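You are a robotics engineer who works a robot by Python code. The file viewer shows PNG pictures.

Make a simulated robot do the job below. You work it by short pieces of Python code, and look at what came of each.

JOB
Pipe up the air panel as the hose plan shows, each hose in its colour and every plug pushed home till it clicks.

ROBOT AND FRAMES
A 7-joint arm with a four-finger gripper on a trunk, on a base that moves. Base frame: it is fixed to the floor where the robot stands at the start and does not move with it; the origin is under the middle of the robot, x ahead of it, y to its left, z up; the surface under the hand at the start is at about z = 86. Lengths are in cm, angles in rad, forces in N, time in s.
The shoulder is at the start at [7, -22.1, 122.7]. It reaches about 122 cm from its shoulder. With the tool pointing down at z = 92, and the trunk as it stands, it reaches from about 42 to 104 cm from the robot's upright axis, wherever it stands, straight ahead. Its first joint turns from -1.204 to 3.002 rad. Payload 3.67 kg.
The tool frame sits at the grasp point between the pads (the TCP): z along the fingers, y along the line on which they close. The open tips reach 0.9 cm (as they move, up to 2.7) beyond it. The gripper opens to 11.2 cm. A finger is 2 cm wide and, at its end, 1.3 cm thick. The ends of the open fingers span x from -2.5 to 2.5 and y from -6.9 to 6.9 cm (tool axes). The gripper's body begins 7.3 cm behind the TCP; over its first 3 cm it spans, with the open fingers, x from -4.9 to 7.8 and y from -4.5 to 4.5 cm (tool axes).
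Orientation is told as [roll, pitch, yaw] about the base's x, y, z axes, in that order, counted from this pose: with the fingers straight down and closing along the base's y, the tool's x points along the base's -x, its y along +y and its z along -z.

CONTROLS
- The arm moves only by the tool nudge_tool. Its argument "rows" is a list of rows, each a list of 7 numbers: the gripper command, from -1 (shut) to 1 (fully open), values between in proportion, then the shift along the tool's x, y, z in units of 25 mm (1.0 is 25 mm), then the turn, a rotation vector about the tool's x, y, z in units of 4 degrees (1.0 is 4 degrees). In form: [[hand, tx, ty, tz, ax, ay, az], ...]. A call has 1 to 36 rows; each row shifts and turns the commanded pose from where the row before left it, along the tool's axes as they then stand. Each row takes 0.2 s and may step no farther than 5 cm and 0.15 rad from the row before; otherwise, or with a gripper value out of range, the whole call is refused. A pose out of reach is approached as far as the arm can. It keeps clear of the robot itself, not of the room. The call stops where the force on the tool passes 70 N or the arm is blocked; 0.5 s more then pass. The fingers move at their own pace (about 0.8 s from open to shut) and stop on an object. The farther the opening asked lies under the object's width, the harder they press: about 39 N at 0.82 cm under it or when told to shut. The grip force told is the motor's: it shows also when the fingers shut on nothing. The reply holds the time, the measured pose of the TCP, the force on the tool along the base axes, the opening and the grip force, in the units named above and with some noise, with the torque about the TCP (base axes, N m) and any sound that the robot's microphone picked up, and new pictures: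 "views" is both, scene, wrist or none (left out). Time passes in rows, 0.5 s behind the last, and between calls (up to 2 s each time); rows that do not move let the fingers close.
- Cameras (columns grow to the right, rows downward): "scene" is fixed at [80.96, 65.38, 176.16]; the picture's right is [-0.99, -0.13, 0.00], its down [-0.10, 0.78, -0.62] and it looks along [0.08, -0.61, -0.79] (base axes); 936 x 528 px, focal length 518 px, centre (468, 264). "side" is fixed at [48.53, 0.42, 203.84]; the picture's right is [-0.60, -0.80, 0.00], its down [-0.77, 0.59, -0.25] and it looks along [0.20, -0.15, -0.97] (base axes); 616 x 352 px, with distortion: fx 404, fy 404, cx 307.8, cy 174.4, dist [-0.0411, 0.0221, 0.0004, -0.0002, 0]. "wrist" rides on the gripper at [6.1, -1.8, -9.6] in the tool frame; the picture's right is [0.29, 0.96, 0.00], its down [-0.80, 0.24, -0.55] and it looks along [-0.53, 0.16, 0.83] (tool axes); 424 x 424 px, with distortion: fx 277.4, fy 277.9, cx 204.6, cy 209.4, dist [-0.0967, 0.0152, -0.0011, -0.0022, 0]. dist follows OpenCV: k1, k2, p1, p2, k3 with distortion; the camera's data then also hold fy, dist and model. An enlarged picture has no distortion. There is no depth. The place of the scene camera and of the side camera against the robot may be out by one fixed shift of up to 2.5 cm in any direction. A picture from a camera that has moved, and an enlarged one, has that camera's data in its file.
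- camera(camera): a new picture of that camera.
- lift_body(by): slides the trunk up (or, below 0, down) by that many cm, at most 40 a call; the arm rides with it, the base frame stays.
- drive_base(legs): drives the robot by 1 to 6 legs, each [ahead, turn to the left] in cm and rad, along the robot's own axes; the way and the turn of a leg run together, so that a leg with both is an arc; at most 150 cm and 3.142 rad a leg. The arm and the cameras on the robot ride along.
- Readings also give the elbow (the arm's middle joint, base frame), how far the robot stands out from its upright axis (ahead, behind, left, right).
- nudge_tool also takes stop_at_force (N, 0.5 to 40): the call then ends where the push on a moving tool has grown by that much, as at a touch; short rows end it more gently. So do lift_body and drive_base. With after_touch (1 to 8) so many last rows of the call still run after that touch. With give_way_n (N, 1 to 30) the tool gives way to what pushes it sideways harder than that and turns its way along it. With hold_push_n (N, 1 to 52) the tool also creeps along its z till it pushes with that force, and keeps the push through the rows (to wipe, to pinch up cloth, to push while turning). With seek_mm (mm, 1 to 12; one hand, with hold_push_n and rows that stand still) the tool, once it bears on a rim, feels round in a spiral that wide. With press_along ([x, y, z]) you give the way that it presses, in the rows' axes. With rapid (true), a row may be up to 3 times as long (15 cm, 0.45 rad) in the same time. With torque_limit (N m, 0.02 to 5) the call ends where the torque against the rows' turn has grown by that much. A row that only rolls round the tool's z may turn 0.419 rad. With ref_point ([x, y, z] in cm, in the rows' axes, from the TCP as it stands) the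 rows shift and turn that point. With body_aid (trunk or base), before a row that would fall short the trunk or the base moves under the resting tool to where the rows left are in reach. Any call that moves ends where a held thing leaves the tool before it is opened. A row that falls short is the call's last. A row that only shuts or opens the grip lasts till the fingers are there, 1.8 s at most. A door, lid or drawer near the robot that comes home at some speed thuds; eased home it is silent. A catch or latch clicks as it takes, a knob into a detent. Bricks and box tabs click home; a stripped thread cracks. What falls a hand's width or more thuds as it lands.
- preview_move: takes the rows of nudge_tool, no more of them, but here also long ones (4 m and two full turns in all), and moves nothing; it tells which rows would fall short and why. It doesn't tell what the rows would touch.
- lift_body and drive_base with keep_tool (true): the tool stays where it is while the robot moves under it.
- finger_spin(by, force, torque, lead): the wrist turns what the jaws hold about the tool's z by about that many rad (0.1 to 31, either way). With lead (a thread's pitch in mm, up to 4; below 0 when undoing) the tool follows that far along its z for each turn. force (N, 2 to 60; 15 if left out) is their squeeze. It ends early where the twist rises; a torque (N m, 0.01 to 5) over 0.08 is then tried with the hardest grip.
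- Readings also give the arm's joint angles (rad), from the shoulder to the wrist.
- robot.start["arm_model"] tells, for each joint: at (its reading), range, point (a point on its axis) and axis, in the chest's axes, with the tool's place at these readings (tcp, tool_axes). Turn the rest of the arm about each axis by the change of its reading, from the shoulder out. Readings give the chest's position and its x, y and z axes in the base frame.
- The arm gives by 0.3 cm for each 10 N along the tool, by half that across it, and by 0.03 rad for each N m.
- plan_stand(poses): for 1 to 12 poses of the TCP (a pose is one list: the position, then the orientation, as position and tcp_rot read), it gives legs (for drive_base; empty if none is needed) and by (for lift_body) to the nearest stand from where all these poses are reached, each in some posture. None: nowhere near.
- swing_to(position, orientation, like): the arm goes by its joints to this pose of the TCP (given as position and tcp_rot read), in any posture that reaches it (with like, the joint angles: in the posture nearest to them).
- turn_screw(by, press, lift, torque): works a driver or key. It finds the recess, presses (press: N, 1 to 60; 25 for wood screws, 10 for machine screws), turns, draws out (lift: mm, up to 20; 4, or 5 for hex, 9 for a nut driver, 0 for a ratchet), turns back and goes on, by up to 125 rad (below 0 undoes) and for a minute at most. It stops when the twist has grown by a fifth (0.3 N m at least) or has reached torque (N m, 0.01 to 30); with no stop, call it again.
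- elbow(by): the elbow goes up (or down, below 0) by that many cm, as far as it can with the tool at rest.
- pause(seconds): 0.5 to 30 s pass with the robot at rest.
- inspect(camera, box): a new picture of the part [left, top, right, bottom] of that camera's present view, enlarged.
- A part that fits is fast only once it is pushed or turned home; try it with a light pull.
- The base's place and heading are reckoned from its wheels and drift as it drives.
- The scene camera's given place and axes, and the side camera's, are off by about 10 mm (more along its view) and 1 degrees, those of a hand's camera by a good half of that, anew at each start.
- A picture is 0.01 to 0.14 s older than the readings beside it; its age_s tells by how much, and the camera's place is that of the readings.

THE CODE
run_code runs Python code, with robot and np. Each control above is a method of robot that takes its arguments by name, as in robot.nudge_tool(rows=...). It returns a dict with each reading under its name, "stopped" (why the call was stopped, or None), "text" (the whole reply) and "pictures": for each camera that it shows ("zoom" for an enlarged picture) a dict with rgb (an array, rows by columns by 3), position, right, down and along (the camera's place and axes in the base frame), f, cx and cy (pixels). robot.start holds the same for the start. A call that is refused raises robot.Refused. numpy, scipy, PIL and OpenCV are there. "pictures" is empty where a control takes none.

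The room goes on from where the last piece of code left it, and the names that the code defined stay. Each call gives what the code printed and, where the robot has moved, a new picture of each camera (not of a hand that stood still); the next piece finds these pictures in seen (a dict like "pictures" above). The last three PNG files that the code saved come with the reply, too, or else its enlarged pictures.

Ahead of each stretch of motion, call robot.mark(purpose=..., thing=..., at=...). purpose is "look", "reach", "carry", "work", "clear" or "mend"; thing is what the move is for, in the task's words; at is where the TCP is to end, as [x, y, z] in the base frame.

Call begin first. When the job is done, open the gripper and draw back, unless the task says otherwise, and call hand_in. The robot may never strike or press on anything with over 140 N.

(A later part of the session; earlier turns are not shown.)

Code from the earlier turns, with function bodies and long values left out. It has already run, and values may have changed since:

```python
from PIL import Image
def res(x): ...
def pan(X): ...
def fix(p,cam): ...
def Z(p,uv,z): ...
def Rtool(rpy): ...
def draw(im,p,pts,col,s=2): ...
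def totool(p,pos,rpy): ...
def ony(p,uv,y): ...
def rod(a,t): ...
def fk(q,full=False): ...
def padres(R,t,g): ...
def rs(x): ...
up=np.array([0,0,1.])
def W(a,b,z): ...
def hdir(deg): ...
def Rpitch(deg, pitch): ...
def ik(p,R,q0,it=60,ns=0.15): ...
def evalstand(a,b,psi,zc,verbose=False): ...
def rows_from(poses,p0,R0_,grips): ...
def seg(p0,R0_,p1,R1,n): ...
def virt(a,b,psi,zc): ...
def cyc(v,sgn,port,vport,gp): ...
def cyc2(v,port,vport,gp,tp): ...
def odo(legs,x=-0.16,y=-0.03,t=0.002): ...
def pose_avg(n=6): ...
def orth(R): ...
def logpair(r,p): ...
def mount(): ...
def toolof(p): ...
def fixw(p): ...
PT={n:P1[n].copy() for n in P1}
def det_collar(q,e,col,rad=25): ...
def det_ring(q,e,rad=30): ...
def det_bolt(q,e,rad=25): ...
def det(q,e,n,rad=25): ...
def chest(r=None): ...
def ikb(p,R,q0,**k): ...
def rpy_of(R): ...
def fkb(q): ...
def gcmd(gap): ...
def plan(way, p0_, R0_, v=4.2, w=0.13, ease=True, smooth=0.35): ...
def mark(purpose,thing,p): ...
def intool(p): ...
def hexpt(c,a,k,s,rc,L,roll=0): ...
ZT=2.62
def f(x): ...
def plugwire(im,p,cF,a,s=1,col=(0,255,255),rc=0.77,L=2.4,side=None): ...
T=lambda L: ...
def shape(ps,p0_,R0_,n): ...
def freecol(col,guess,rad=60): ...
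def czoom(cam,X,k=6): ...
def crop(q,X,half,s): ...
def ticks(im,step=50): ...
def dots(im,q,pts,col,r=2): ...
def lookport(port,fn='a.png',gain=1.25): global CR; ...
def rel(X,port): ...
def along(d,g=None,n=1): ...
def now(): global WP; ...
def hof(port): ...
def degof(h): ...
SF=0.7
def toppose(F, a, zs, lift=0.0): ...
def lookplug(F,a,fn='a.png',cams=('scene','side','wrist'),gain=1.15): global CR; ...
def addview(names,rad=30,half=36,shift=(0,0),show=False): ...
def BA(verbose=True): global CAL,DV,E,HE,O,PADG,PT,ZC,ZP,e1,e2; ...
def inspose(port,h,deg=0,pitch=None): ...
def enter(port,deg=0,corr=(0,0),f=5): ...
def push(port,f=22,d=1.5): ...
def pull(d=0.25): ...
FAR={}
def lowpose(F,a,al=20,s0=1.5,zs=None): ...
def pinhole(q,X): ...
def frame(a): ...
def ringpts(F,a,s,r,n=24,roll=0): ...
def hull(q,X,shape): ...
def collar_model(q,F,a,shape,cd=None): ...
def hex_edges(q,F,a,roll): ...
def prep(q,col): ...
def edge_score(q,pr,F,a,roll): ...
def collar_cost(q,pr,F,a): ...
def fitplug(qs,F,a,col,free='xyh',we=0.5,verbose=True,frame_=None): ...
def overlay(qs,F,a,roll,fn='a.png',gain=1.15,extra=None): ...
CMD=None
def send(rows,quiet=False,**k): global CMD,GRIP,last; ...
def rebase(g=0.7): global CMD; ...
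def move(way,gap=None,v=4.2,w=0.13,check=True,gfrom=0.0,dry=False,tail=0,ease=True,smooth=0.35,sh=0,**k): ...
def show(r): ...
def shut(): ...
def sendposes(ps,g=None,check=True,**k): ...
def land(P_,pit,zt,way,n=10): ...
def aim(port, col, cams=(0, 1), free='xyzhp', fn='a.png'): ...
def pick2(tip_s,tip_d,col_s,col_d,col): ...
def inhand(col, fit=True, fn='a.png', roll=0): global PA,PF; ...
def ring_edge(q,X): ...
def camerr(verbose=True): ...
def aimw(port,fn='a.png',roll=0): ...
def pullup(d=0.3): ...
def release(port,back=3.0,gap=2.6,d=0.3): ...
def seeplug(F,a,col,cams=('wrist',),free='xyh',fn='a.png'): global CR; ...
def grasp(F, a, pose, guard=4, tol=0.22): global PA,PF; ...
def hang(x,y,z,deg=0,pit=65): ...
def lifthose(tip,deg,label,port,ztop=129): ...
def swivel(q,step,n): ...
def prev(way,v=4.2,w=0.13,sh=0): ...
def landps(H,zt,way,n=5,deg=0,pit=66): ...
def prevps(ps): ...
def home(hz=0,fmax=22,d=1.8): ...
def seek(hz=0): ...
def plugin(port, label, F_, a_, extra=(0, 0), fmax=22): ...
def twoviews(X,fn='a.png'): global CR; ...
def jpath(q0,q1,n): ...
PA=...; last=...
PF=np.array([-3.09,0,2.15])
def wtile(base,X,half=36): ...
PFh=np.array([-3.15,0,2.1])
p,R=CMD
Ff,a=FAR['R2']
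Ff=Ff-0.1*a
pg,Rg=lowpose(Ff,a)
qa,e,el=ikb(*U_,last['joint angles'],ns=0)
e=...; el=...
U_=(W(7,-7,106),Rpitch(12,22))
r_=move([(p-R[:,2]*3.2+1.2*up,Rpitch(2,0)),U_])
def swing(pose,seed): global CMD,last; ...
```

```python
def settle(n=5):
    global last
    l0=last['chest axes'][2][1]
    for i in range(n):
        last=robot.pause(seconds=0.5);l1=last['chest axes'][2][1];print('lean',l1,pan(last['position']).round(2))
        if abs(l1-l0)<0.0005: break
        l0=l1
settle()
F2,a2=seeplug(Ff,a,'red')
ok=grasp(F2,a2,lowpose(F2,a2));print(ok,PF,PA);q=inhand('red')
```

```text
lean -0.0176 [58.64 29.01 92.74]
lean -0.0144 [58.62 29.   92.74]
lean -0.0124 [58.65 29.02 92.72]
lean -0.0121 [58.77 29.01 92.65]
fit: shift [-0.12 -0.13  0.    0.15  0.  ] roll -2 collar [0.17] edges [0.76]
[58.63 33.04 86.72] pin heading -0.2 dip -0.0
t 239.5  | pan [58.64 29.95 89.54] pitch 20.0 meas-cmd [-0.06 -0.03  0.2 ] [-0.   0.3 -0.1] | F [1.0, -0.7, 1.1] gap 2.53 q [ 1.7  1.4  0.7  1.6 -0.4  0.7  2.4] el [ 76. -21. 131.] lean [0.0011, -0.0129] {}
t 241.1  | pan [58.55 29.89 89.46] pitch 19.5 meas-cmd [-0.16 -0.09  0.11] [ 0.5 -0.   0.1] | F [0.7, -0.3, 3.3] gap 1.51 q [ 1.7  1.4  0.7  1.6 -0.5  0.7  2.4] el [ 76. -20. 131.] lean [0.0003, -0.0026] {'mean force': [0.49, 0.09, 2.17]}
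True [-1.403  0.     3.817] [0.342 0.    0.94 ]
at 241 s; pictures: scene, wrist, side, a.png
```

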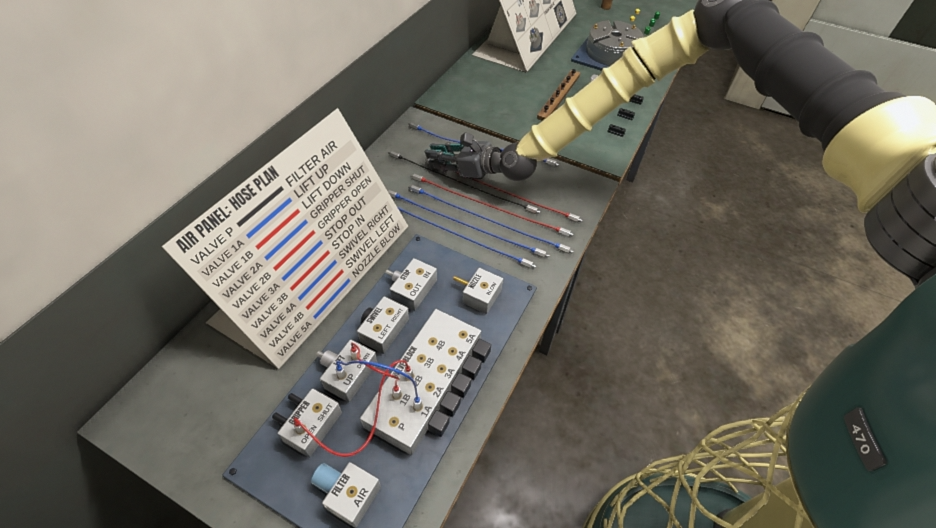

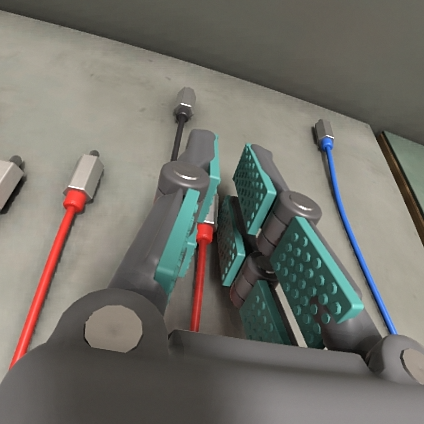

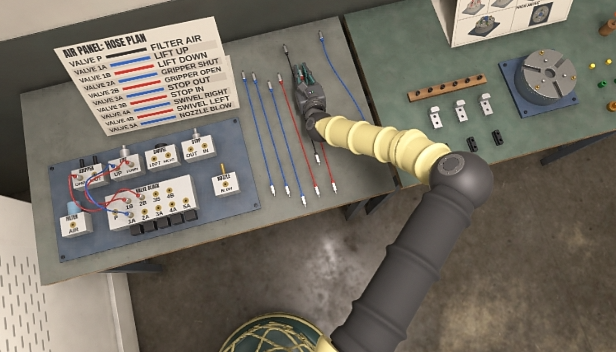

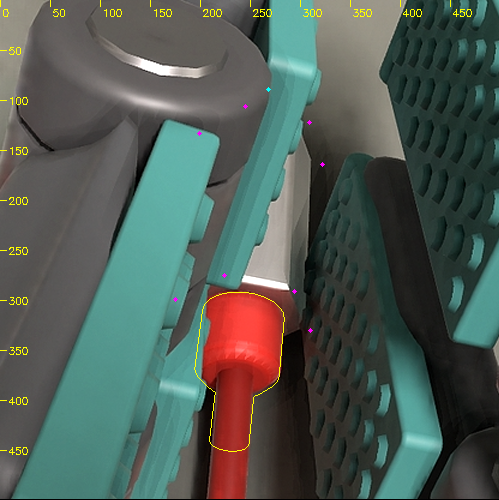

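```python
r_=lifthose((58.5,-7.6),0,'red hose to SWIVEL LEFT','SW_LEFT',ztop=127)
if r_ is not None:
    w1=[hang(29.5,-5,126.5,0,66)]
    move(w1,v=3.4,sh=6)
    def watch(col,X,n=4):
        L=[]
        for i in range(n):
            r_=freecol(col,X,200)
            if r_ is not None: L.append(pan(r_[0]));print(L[-1].round(1),np.round(r_[1][0],2),end=' | ')
        print();return np.mean(L,0) if L else None
    print(watch('red',W(29.5,-5,93)))
    Image.fromarray(czoom('scene',W(27,-4,89),4)['rgb']).save('a.png')
```

```text
t 246.9  | pan [ 58.65  -0.36 126.85] pitch 64.9 meas-cmd [ 0.15  0.04 -0.15] [0.1 0.2 0.2] | F [0.5, -0.1, -0.6] gap 1.51 q [2.  2.  1.6 2.2 1.4 1.7 0.7] el [ 86. -44. 127.] lean [0.0003, -0.0014] {}
t 250.6  | pan [ 29.5    2.31 126.42] pitch 66.0 meas-cmd [-0.    0.11 -0.08] [ 0. -0.  0.] | F [0.3, 0.4, -0.3] gap 1.51 q [1.9 1.4 1.5 2.3 1.4 1.7 1.3] el [ 75. -19. 137.] lean [0.0001, -0.0006] {}
[30.4 -6.  92.4] 0.24 | [30.  -3.5 93.8] 1.0 | [29.1 -2.5 93.2] 0.5 | [29.7 -5.2 92. ] 0.91 | 
[29.817 -4.292 92.827]
at 252 s; pictures: scene, wrist, side, a.png
```

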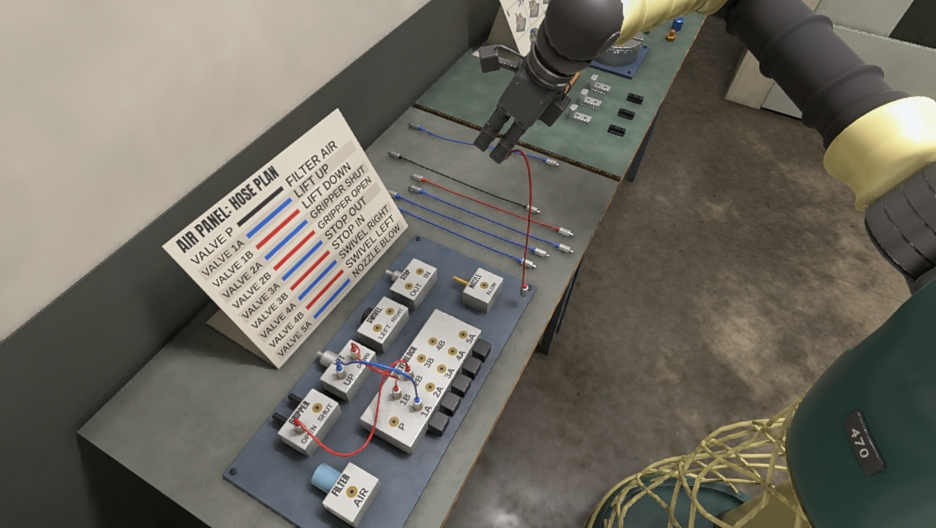

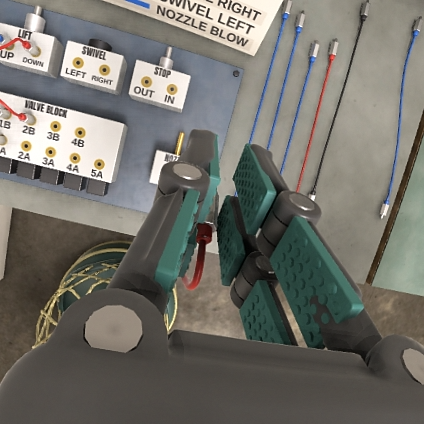

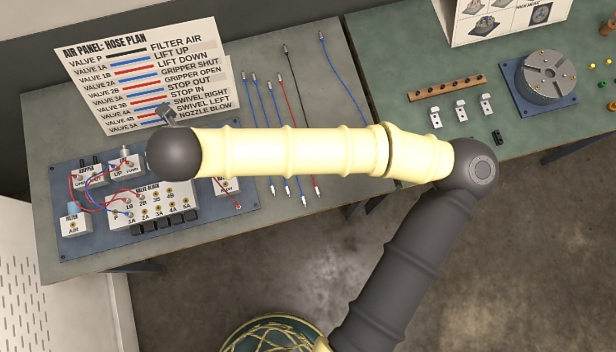

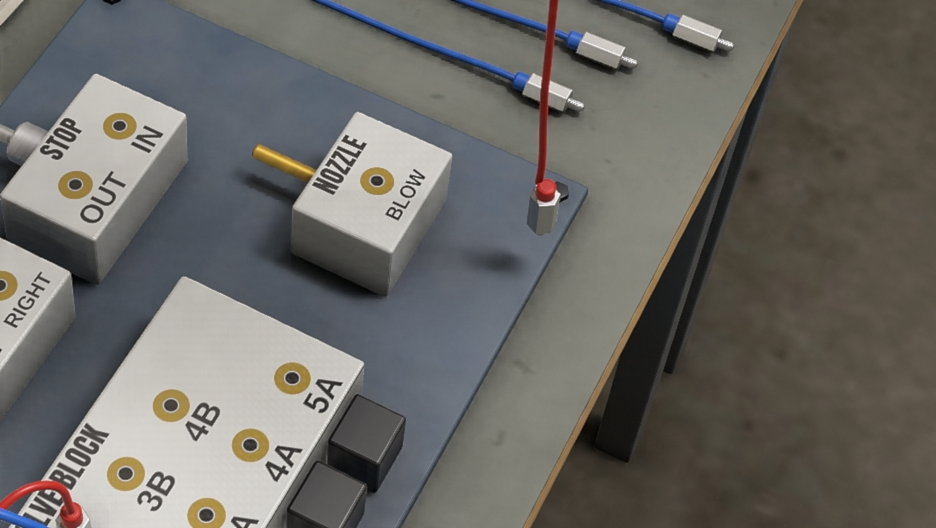

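```python
w2=[(W(21,2.7,120),Rpitch(0,76)),(W(13.5,8,113.5),Rpitch(0,90)),(W(10,14.5,105),Rpitch(0,103)),inspose('SW_LEFT',3.0)]
ps=landps((29.3,-5.7),124.1,w2,8);print(prevps(ps+seg(*ps[-1],*inspose('SW_LEFT',-1.0),3)))
if sendposes(ps): F_,a_=aim('SW_LEFT','red',free='xyz')
```

```text
every row is in reach
t 260.6  | pan [ 9.35 17.47 96.91] pitch 109.9 meas-cmd [-0.05  0.14 -0.17] [0.1 0.1 0. ] | F [0.3, -0.9, -0.1] gap 1.51 q [1.5 0.8 1.4 1.3 1.8 1.5 1. ] el [ 47.  -3. 128.] lean [0.0003, -0.0008] {}
fit: shift [ 0.29 -0.   -0.1   0.    0.  ] roll 0 collar [0.41, 0.53] edges [0.77, 0.81]
face-port [-0.   -0.1   2.71] tip [-0.   -0.1   1.74] tilt deg [0. 0.] vs cmd [-0.   -0.1  -0.29]
at 261 s; pictures: scene, wrist, side, a.png
```

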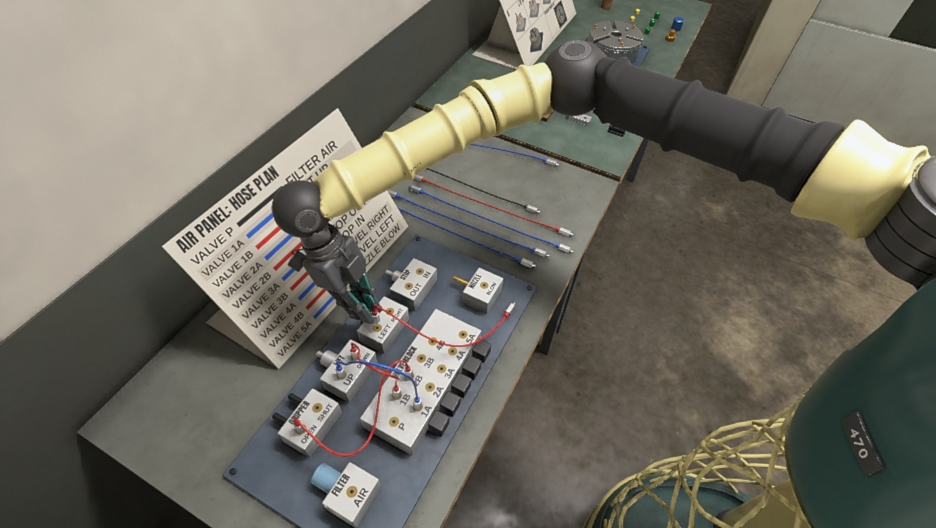

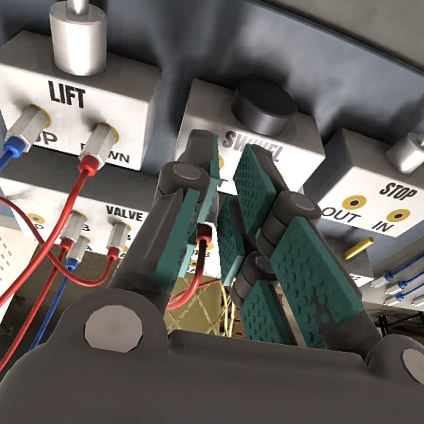

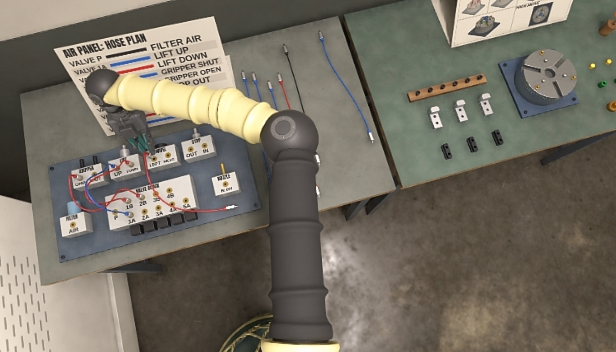

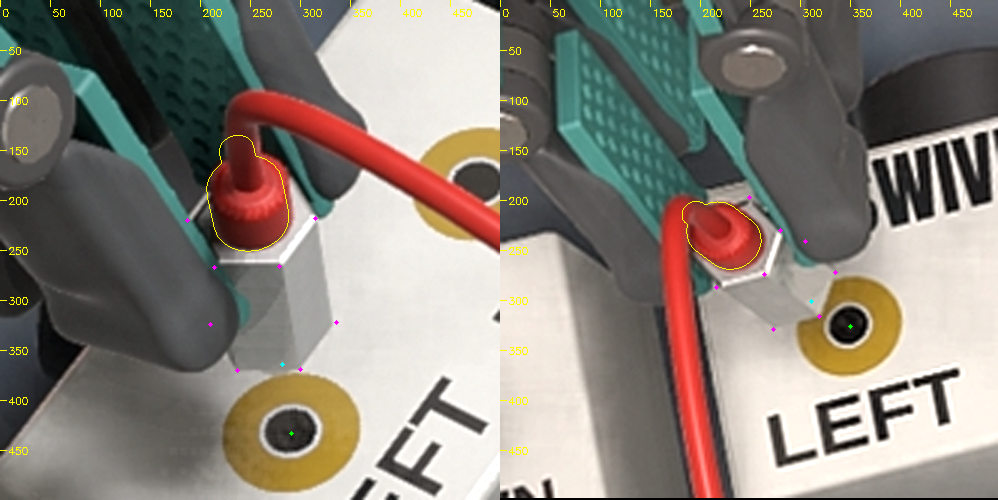

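```python
print(plugin('SW_LEFT','SWIVEL LEFT',F_,a_))
twoviews(W(27.5,-5.2,87.4))
```

```text
t 262.9 stopped in row 8: the force on the tool chang | pan [ 9.41 17.61 94.88] pitch 109.7 meas-cmd [0. 0. 0.] [ 0.2  0.  -0. ] | F [2.2, -0.5, -0.6] gap 1.51 q [1.5 0.8 1.4 1.3 1.8 1.5 1. ] el [ 47.  -2. 127.] lean [0.0006, -0.0007] {}
h at first touch 0.68
t 265.4  | pan [ 9.38 17.52 94.24] pitch 110.4 meas-cmd [-0.04 -0.08  1.16] [-0.6  0.1  0.1] | F [1.9, -0.9, 18.3] gap 1.51 q [1.4 0.8 1.4 1.3 1.9 1.5 1. ] el [ 47.  -2. 127.] lean [-0.001, -0.0002] {'heard': 'snap'}
h 0.04
t 266.5  | pan [ 9.32 17.47 94.18] pitch 109.8 meas-cmd [-0.1  -0.14 -0.08] [ 0.1  0.1 -0.1] | F [1.0, 3.1, -2.9] gap 1.51 q [1.4 0.8 1.4 1.3 1.8 1.5 1. ] el [ 47.  -3. 127.] lean [0.0007, -0.0006] {'mean force': [1.44, 2.1, -3.36]}
pull [1.44, 2.1, -3.36] h -0.02
True
at 267 s; pictures: scene, wrist, side, a.png
```

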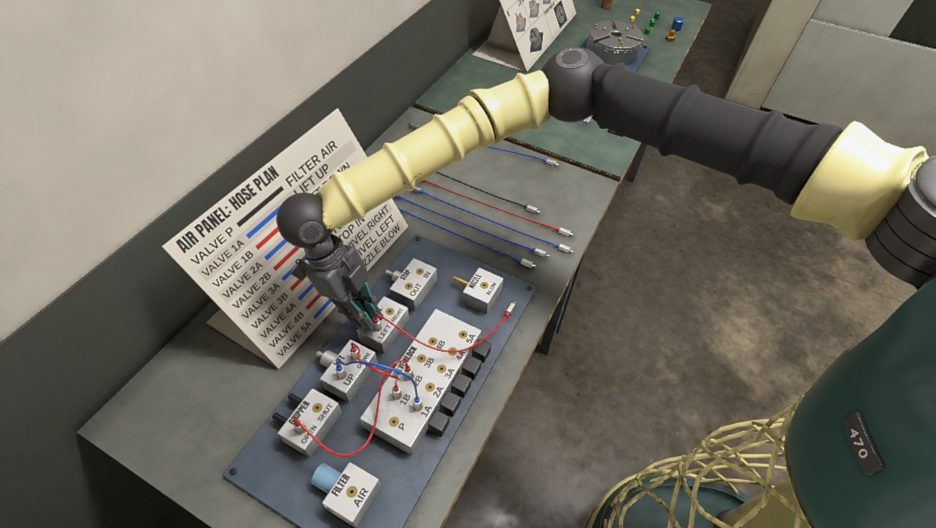

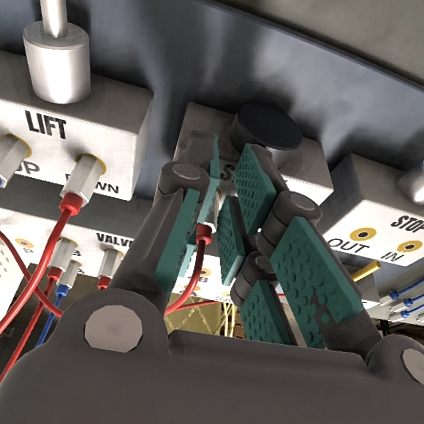

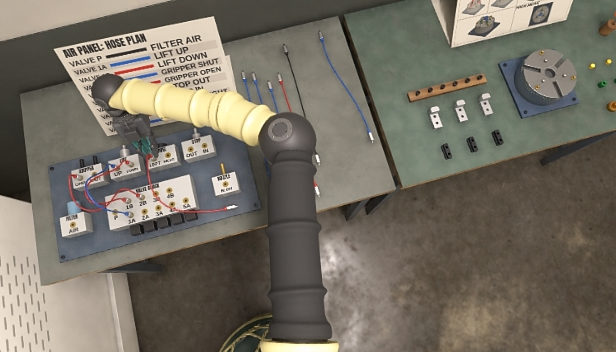

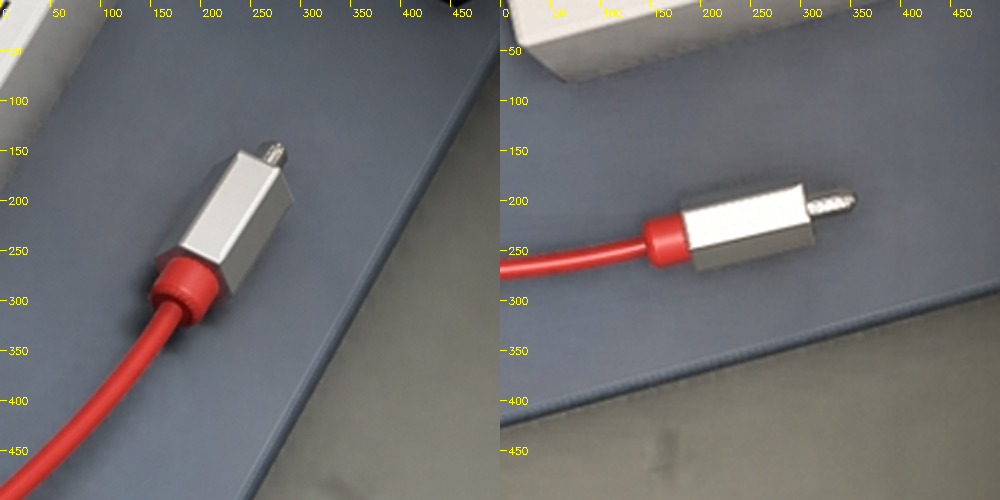

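```python
Ff,a=pick2((278,146),(356,199),(184,291),(167,241),'red')
ZPAN=86.76
def toppose(F,a,zs,lift=0.0):
    R=Rpitch(degof(-a),90);c=F-a*SF;c=np.array([c[0],c[1],zs+0.2+lift]);return c-R@np.array([-2.5,0,ZT]),R
def flat(a): 
    a=np.array([a[0],a[1],0]);return a/np.linalg.norm(a)
pg,Rg=toppose(Ff,flat(a),ZPAN);print(degof(-a))
release('SWIVEL LEFT');p,R=CMD;mark('reach','red hose, free plug',pg)
way=[(p-R[:,2]*4.5+1.5*up,R),(W(17,10,106),Rpitch(35,100)),(pg+10*up,Rpitch(degof(-a)-6,91)),(pg+3.5*up,Rg)]
print(prev(way+[(pg,Rg)]))
if move(way,gap=2.6,tail=1): F2,a2=seeplug(Ff,a,'red')
```

```text
len 3.73 [0.01 0.01 0.   0.  ]
fit: shift [-0.02 -0.02 -0.05  0.05  0.18] roll 2 collar [0.25, 0.05] edges [0.96, 0.86]
[28.755 -4.685 87.432] pin heading -91.3 dip 6.2
88.73677372673811
t 267.4  | pan [ 9.41 17.48 94.21] pitch 109.8 meas-cmd [-0.   -0.12  0.25] [ 0.1  0.1 -0.1] | F [0.7, -0.7, 1.4] gap 2.54 q [1.4 0.8 1.4 1.3 1.8 1.5 1. ] el [ 47.  -3. 127.] lean [0.0004, -0.0005] {'mean force': [0.02, 0.06, 0.91]}
18 every row is in reach
t 271.3  | pan [25.55 -4.63 93.2 ] pitch 90.2 meas-cmd [-0.01 -0.02  0.12] [-0.3 -0.2  0.1] | F [0.0, 1.2, -0.2] gap 2.54 q [ 1.4  1.3  1.3  2.2  1.3  1.3 -0.1] el [ 70. -15. 129.] lean [0.0002, -0.0006] {}
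fit: shift [-0.13  0.21  0.   -0.03  0.  ] roll 1 collar [0.13] edges [0.74]
[28.62 -4.89 87.45] pin heading -91.1 dip 6.2
at 271 s; pictures: scene, wrist, side, a.png
```

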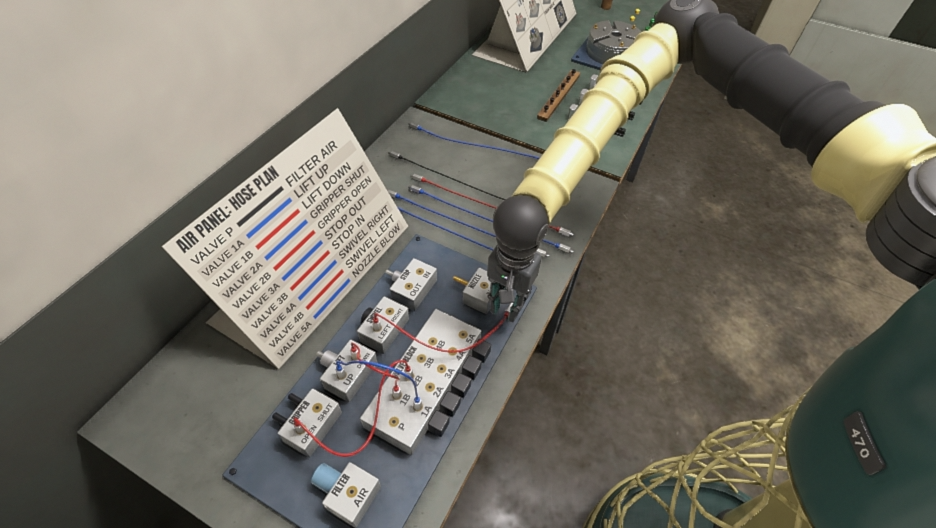

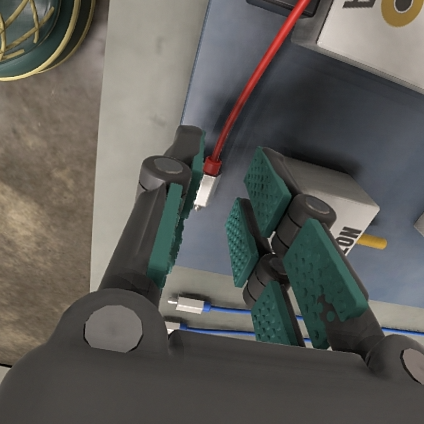

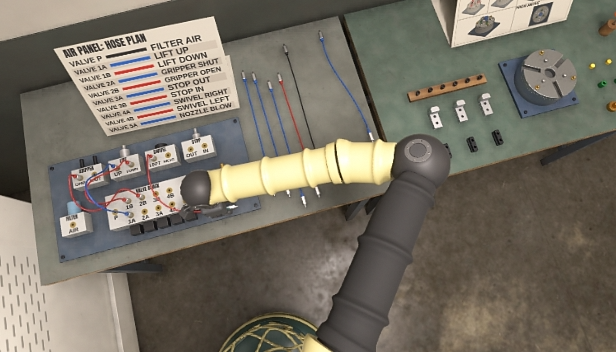

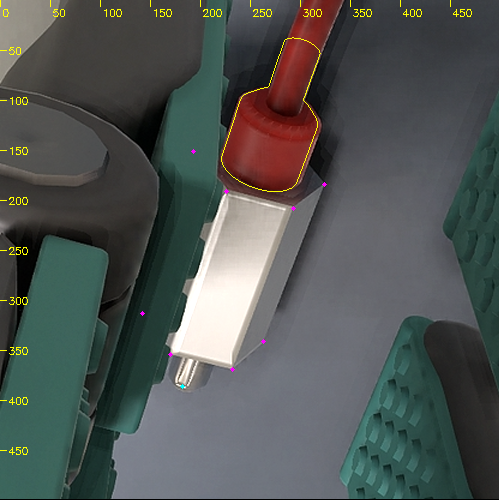

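```python
ok=grasp(F2,a2,toppose(F2,flat(a2),ZPAN));print(ok,PF,PA)
if ok:
    q=inhand('red',fn='b.png');p,R=CMD;mark('carry','red hose to VALVE 4B',inspose('4B',0,15)[0])
    way=[(p+4*up,R),(W(21,-3,102),Rpitch(60,65)),(W(15,-1,107),Rpitch(25,30)),inspose('4B',7,15,10),inspose('4B',2.4,15)]
    print(prev(way+[inspose('4B',-0.7,15)]))
    if move(way,w=0.12,v=3.6,tail=1): F_,a_=aimw('4B')
```

```text
t 273.2  | pan [25.49 -4.82 89.6 ] pitch 90.2 meas-cmd [ 0.1  -0.11  0.08] [-0.3 -0.2 -0.2] | F [0.8, 0.0, -0.5] gap 2.54 q [ 1.4  1.3  1.3  2.2  1.3  1.2 -0.1] el [ 70. -14. 128.] lean [0.0001, -0.0007] {}
t 274.4  | pan [25.45 -4.73 89.65] pitch 90.2 meas-cmd [ 0.06 -0.01  0.13] [-0.3 -0.2  0.2] | F [0.2, -0.2, 0.7] gap 1.47 q [ 1.4  1.3  1.3  2.2  1.3  1.2 -0.1] el [ 70. -14. 128.] lean [0.0002, -0.0006] {'mean force': [0.08, 0.38, 0.28]}
True [-3.2    0.     2.134] [-0.994  0.     0.108]
20 every row is in reach
t 279.1  | pan [12.44  2.41 96.9 ] pitch 6.7 meas-cmd [-0.02 -0.08  0.12] [-0.5 -0.   0.2] | F [0.5, -0.1, -0.9] gap 1.47 q [ 1.1  1.   1.3  2.2 -0.5  1.5  1.9] el [ 62. -11. 117.] lean [0.0002, -0.0005] {}
[('STOP_IN', 41), ('SW_RIGHT', 8), ('4B', 24), ('4A', 21), ('LIFT_DOWN', 34), ('3B', 29), ('3A', 29), ('LIFT_UP', 35), ('2B', 34), ('2A', 48), ('1B', 31), ('GR_SHUT', 25)] rms 0.11 mean 0.08
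face-port [ 0.14 -0.21  2.42] by cam [-0.07 -0.11  2.43] by cmd [-0.  -0.   2.4]
at 279 s; pictures: scene, wrist, side, b.png, a.png
```

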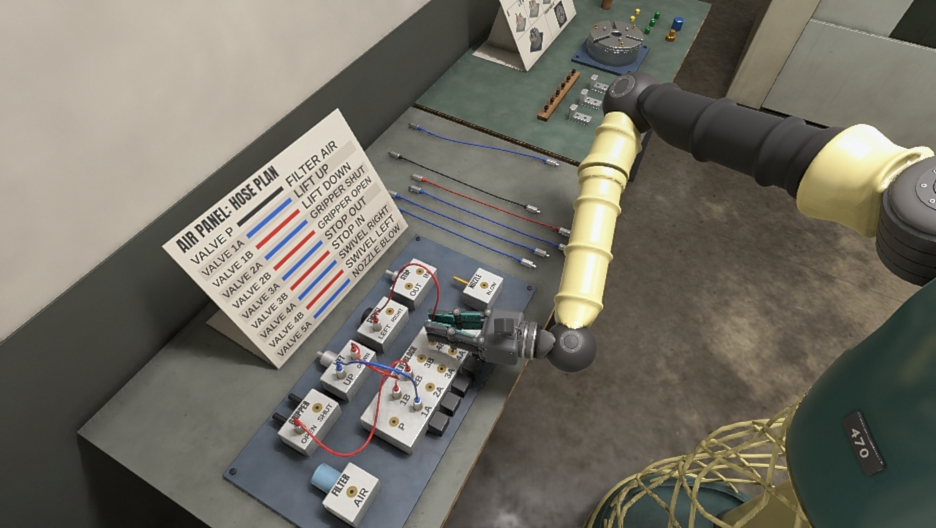

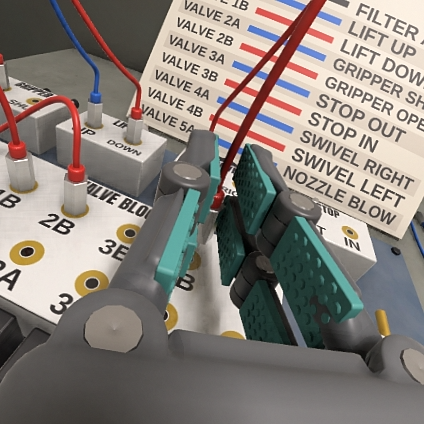

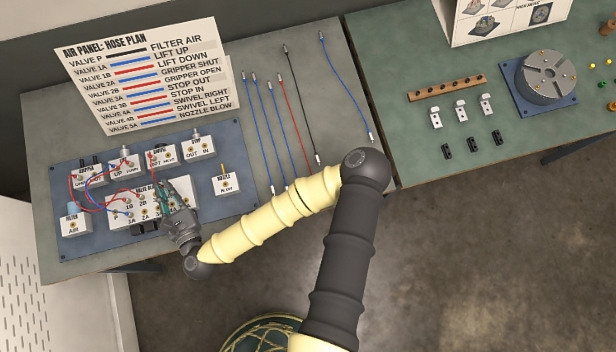

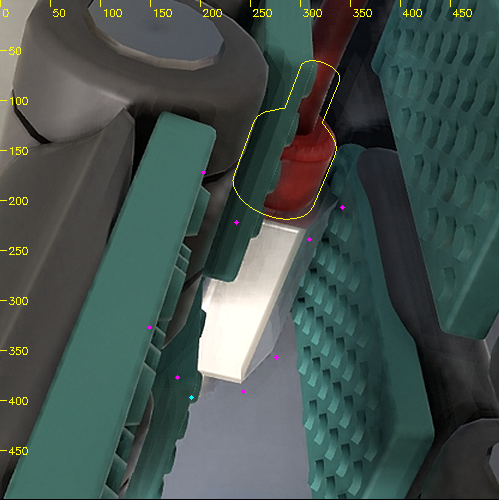

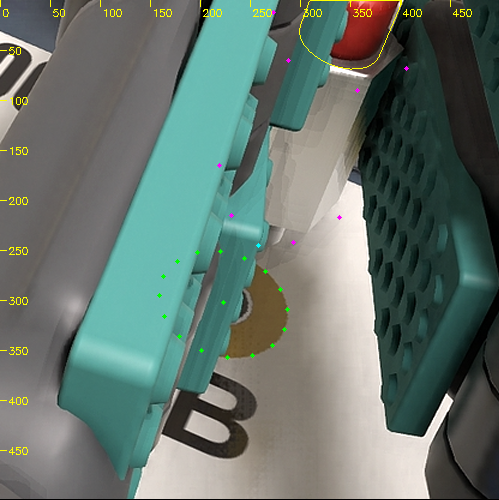

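```python
PF=PF+np.array([0.03,0,0.14]);F_=F_+CMD[1]@np.array([0.03,0,0.14])
print(plugin('4B','VALVE 4B',F_,a_))
F_,a_=aimw('4B')
```

```text
t 281.2 stopped in row 8: the force on the tool chang | pan [12.41  2.49 95.04] pitch 6.6 meas-cmd [0. 0. 0.] [-0.2  0.   0.1] | F [0.0, 0.1, -2.6] gap 1.47 q [ 1.   1.   1.3  2.2 -0.6  1.5  1.9] el [ 62. -11. 116.] lean [0.0003, -0.0005] {}
h at first touch 0.57
t 284.3 stopped in row 12: the force on the tool chan | pan [12.36  2.42 94.22] pitch 5.7 meas-cmd [0. 0. 0.] [ 0.4  0.  -0.1] | F [-3.3, -0.4, -0.2] gap 1.47 q [ 1.   1.   1.3  2.2 -0.6  1.5  1.9] el [ 61. -11. 115.] lean [-0.0003, -0.0004] {'heard': 'snap'}
h -0.25
t 285.4  | pan [12.31  2.45 94.26] pitch 6.5 meas-cmd [-0.04  0.04 -0.22] [-0.4 -0.2 -0.1] | F [-1.5, 0.7, -7.5] gap 1.47 q [ 1.   1.   1.3  2.2 -0.6  1.5  1.9] el [ 62. -12. 116.] lean [0.0006, -0.0006] {'mean force': [-0.5, 0.56, -5.59]}
pull [-0.5, 0.56, -5.59] h -0.21
True
[('STOP_IN', 38), ('STOP_OUT', 45), ('4A', 26), ('LIFT_DOWN', 29), ('3B', 48), ('3A', 48), ('LIFT_UP', 30), ('2B', 31), ('2A', 36), ('1B', 22), ('GR_SHUT', 33)] rms 0.12 mean 0.09
face-port [-0.03  0.11 -0.12] by cam [-0.13  0.11 -0.2 ] by cmd [-0.15  0.07  0.11]
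at 285 s; pictures: scene, wrist, side, a.png
```

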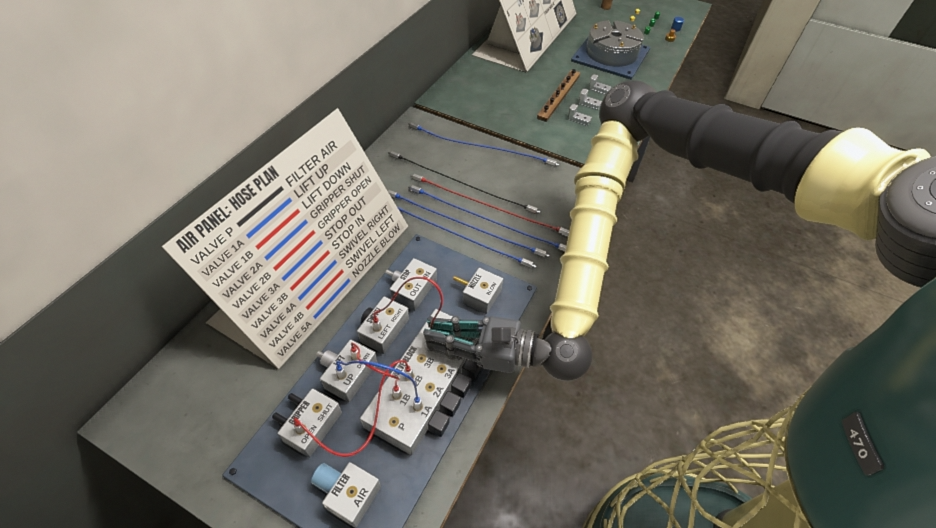

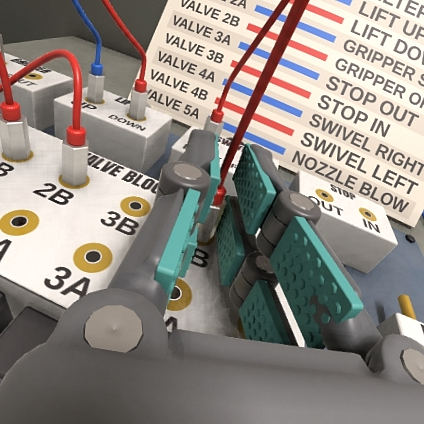

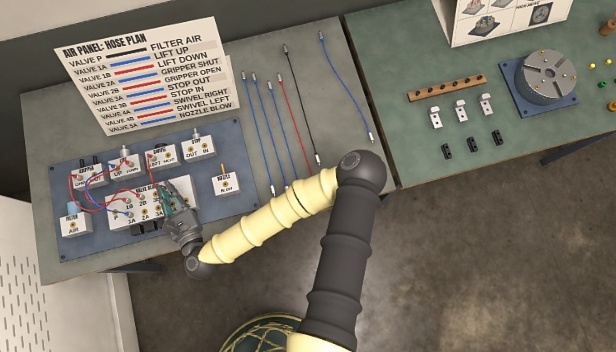

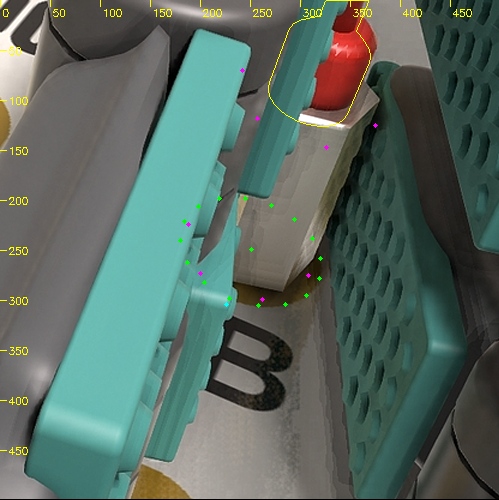

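```python
def toFar(n,label,col,port_label,gap=2.5,mids=None,dyaw=0):
    global Ff,a,pg,Rg
    release(port_label);p,R=CMD
    Ff,a=FAR[n];Ff=Ff-0.15*a;pg,Rg=lowpose(Ff,hdir(degof(a)+dyaw));mark('reach',label,pg)
    way=[(p-R[:,2]*3.2+1.2*up,R)]+mids+[(pg-1.0*a+3.3*up,Rg)]
    if move(way,gap=gap,v=4.3,sh=3,tail=2):
        settle(4);return seeplug(Ff,a,col)
F2,a2=toFar('R1','red hose, far plug','red','VALVE 4B',mids=[(W(24,-3,102),Rpitch(10,14)),(W(47,14,101),Rpitch(4,21))])
```

```text
t 286.3  | pan [12.32  2.51 93.94] pitch 6.5 meas-cmd [-0.04  0.09 -0.24] [-0.4 -0.2  0.3] | F [0.1, 0.7, 0.0] gap 2.63 q [ 1.   1.   1.3  2.2 -0.6  1.5  1.9] el [ 62. -12. 116.] lean [0.0002, -0.0005] {'mean force': [0.15, -0.19, -0.45]}
t 291.0  | pan [51.93 29.18 92.67] pitch 20.0 meas-cmd [ 0.02 -0.    0.03] [0.  0.1 0.1] | F [-0.2, 0.5, 0.5] gap 2.45 q [ 1.2  1.5  1.3  1.7 -0.3  0.7  2.1] el [ 77. -23. 128.] lean [0.0012, -0.0104] {'mean force': [-0.03, -0.06, -0.11]}
lean -0.0071 [51.8  29.04 92.9 ]
lean -0.0037 [51.78 29.16 92.73]
lean -0.0027 [51.86 29.13 92.73]
lean -0.0042 [51.88 29.15 92.63]
fit: shift [-0.08 -0.14  0.   -0.06  0.  ] roll -1 collar [0.15] edges [0.68]
[51.59 33.19 86.7 ] pin heading 2.8 dip -0.0
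at 293 s; pictures: scene, wrist, side, a.png
```

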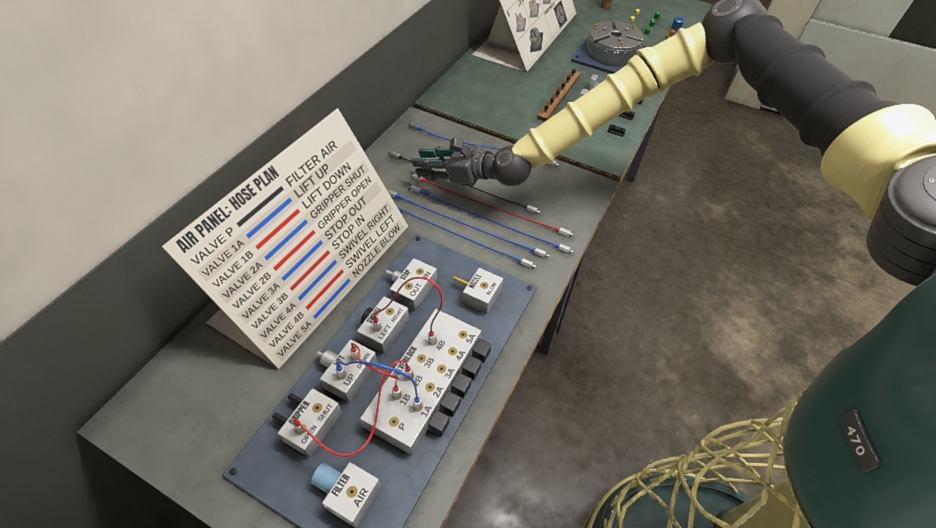

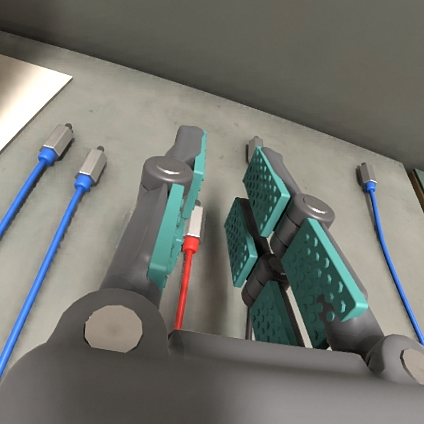

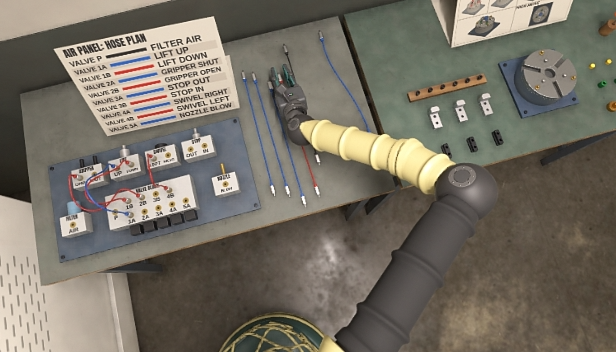

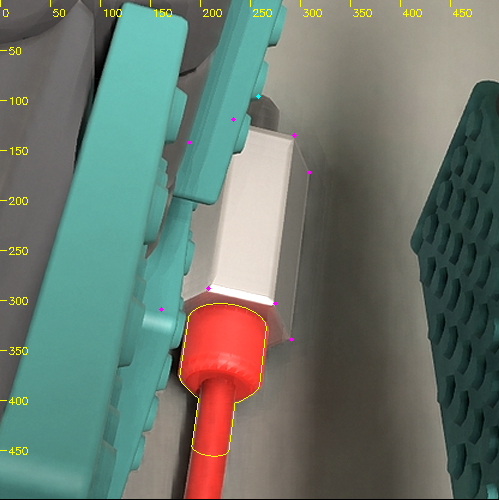

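```python
ok=grasp(F2,a2,lowpose(F2,a2));print(ok,PF,PA)
if ok:
    q=inhand('red',fn='b.png')
    if lifthose((53.3,-7.4),0,'red hose to STOP IN','STOP_IN',ztop=127):
        move([hang(24.5,-6.8,126.5,0,66)],v=3.4,sh=6)
        print(watch('red',W(24.5,-6,93)))
```

```text
t 295.6  | pan [51.77 30.17 89.45] pitch 20.0 meas-cmd [0.   0.   0.07] [ 0.   0.1 -0.3] | F [-0.5, -0.1, -0.3] gap 2.45 q [ 1.1  1.4  1.4  1.6 -0.4  0.7  2.2] el [ 76. -21. 126.] lean [0.0007, -0.0046] {}
t 296.8  | pan [51.79 30.13 89.45] pitch 20.0 meas-cmd [ 0.03 -0.04  0.06] [-0.   0.2 -0.3] | F [0.6, 0.4, 0.9] gap 1.53 q [ 1.1  1.4  1.4  1.6 -0.4  0.7  2.2] el [ 76. -21. 126.] lean [0.0006, -0.0043] {'mean force': [0.4, 0.07, 0.64]}
True [-1.42   0.     3.823] [0.342 0.    0.94 ]
t 301.7  | pan [ 53.28  -0.08 127.06] pitch 65.1 meas-cmd [-0.02  0.12  0.06] [-0.1 -0.2 -0. ] | F [-0.2, 0.3, 0.5] gap 1.53 q [1.5 1.9 1.9 2.3 1.5 1.5 0.8] el [ 86. -42. 135.] lean [0.0002, -0.0008] {}
t 305.0  | pan [ 24.43   0.67 126.57] pitch 65.6 meas-cmd [-0.07  0.27  0.07] [ 0.4 -0.2  0.2] | F [0.3, 0.5, -1.6] gap 1.53 q [1.5 1.3 2.  2.3 1.4 1.8 1.4] el [ 70. -14. 133.] lean [0.0004, -0.0005] {}
[23.6 -6.1 91.9] 0.25 | [25.8 -5.4 91.8] 0.13 | [26.  -5.5 93.1] 0.0 | [26.  -5.5 93.1] 0.0 | 
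[25.343 -5.642 92.456]
at 306 s; pictures: scene, wrist, side, b.png
```

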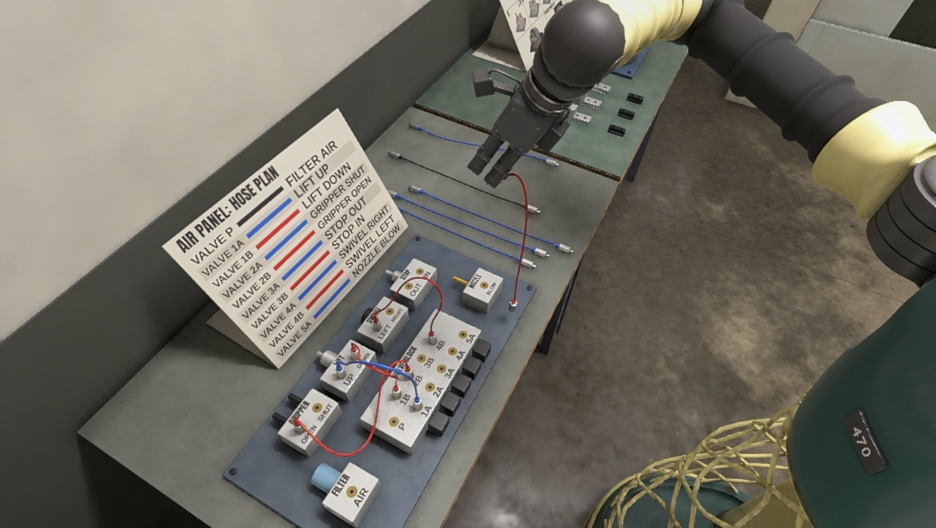

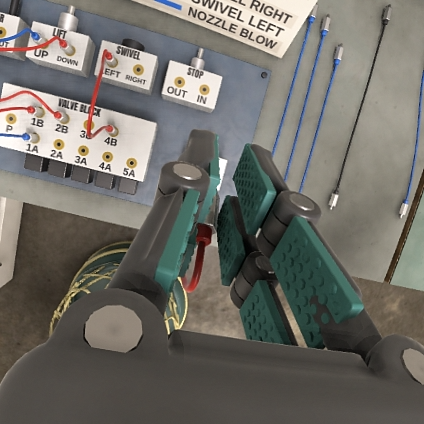

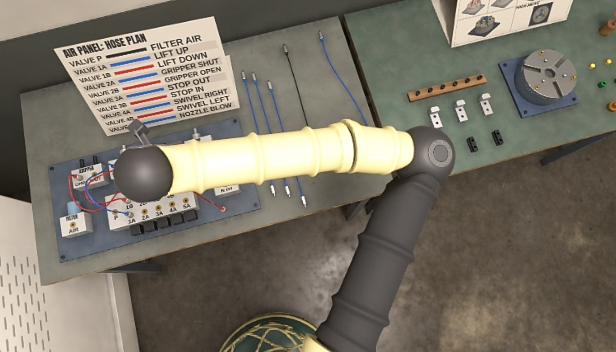

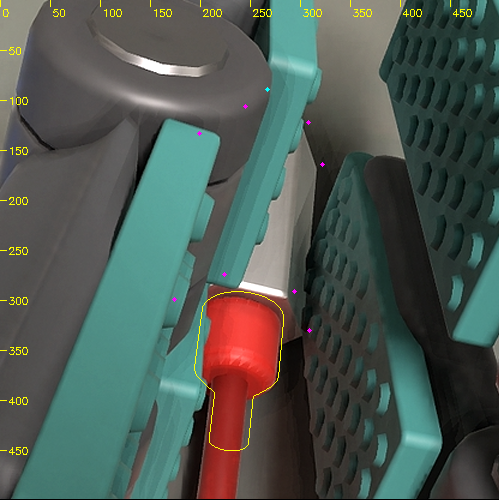

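```python
PF=PF-0.1*PA
w2=[(W(21.3,6.5,120.3),Rpitch(0,76)),(W(21.3,12.5,113.5),Rpitch(0,90)),(W(23.5,16.3,105),Rpitch(0,103)),inspose('STOP_IN',3.0)]
ps=landps((23.9,-7.1),124.2,w2,6);print(prevps(ps+seg(*ps[-1],*inspose('STOP_IN',-1.0),3)))
if sendposes(ps): F_,a_=aim('STOP_IN','red',free='xyz')
```

```text
every row is in reach
t 310.9  | pan [24.64 17.47 97.07] pitch 109.9 meas-cmd [0.03 0.13 0.09] [ 0.1 -0.  -0. ] | F [0.2, -0.3, 0.2] gap 1.53 q [1.2 1.  1.8 1.4 1.7 1.7 0.9] el [ 59.  -8. 122.] lean [0.0003, -0.0008] {}
fit: shift [ 0.03  0.17 -0.01  0.    0.  ] roll -0 collar [0.29, 0.49] edges [0.67, 0.76]
face-port [ 0.17 -0.01  2.97] tip [ 0.17 -0.01  2.  ] tilt deg [-0. -0.] vs cmd [ 0.17 -0.01 -0.03]
at 311 s; pictures: scene, wrist, side, a.png
```

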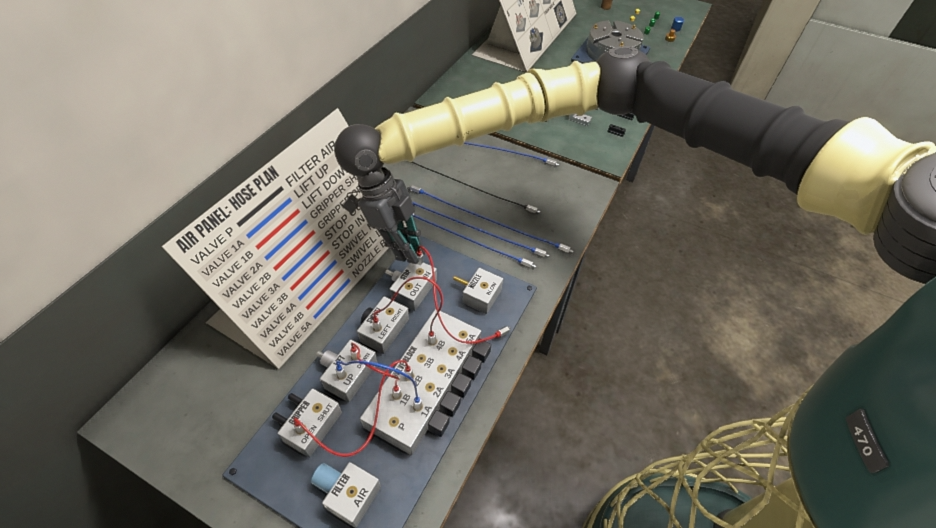

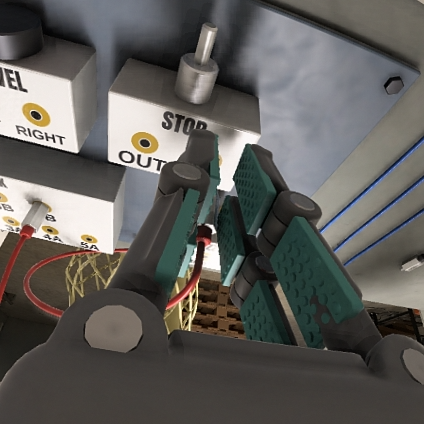

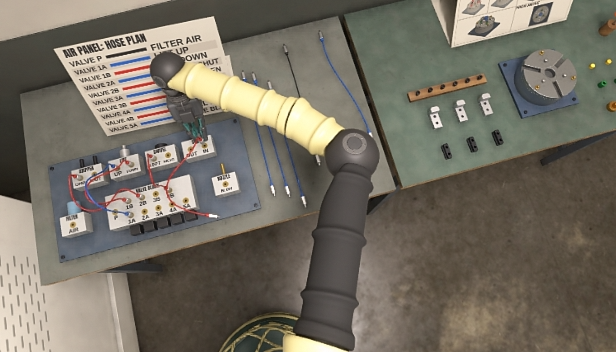

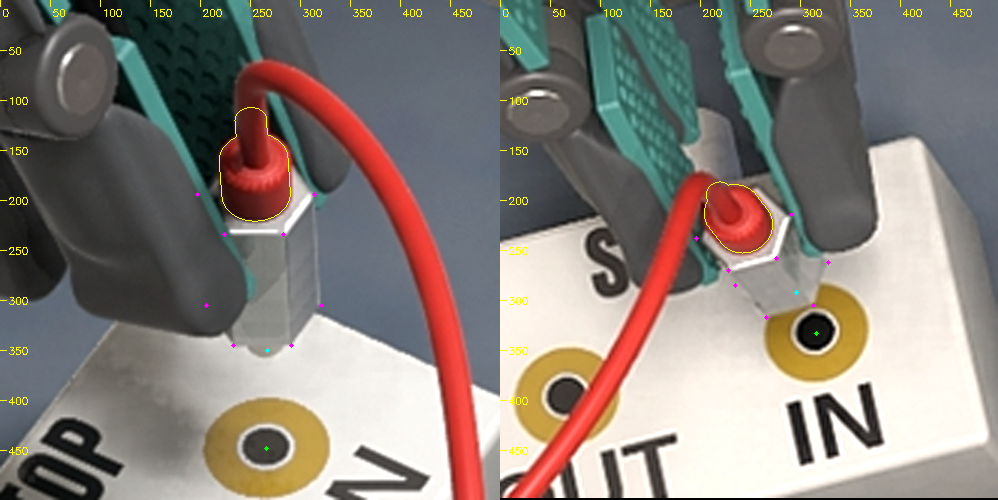

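```python
print(plugin('STOP_IN','STOP IN',F_,a_)); twoviews(W(22.5,-5.5,87.4))
```

```text
t 313.3 stopped in row 8: the force on the tool chang | pan [24.39 17.45 94.72] pitch 110.1 meas-cmd [0. 0. 0.] [-0.  -0.1 -0. ] | F [-0.5, -1.2, -1.5] gap 1.53 q [1.2 1.  1.8 1.4 1.6 1.7 0.9] el [ 59.  -8. 121.] lean [0.0003, -0.0007] {}
h at first touch 0.62
t 315.9  | pan [24.48 17.48 93.96] pitch 110.9 meas-cmd [0.09 0.03 1.04] [-0.8  0.1  0.2] | F [-1.9, -2.6, 19.0] gap 1.53 q [1.2 1.  1.8 1.4 1.7 1.7 0.9] el [ 58.  -8. 121.] lean [-0.0009, -0.0001] {'heard': 'snap'}
h -0.14
t 316.9  | pan [24.51 17.46 94.01] pitch 110.0 meas-cmd [ 0.12  0.   -0.13] [0.1 0.  0.1] | F [-1.5, -1.0, -5.4] gap 1.53 q [1.2 1.  1.8 1.4 1.6 1.7 0.9] el [ 59.  -8. 122.] lean [0.0007, -0.001] {'mean force': [-1.32, -0.92, -4.98]}
pull [-1.32, -0.92, -4.98] h -0.10
True
at 317 s; pictures: scene, wrist, side, a.png
```

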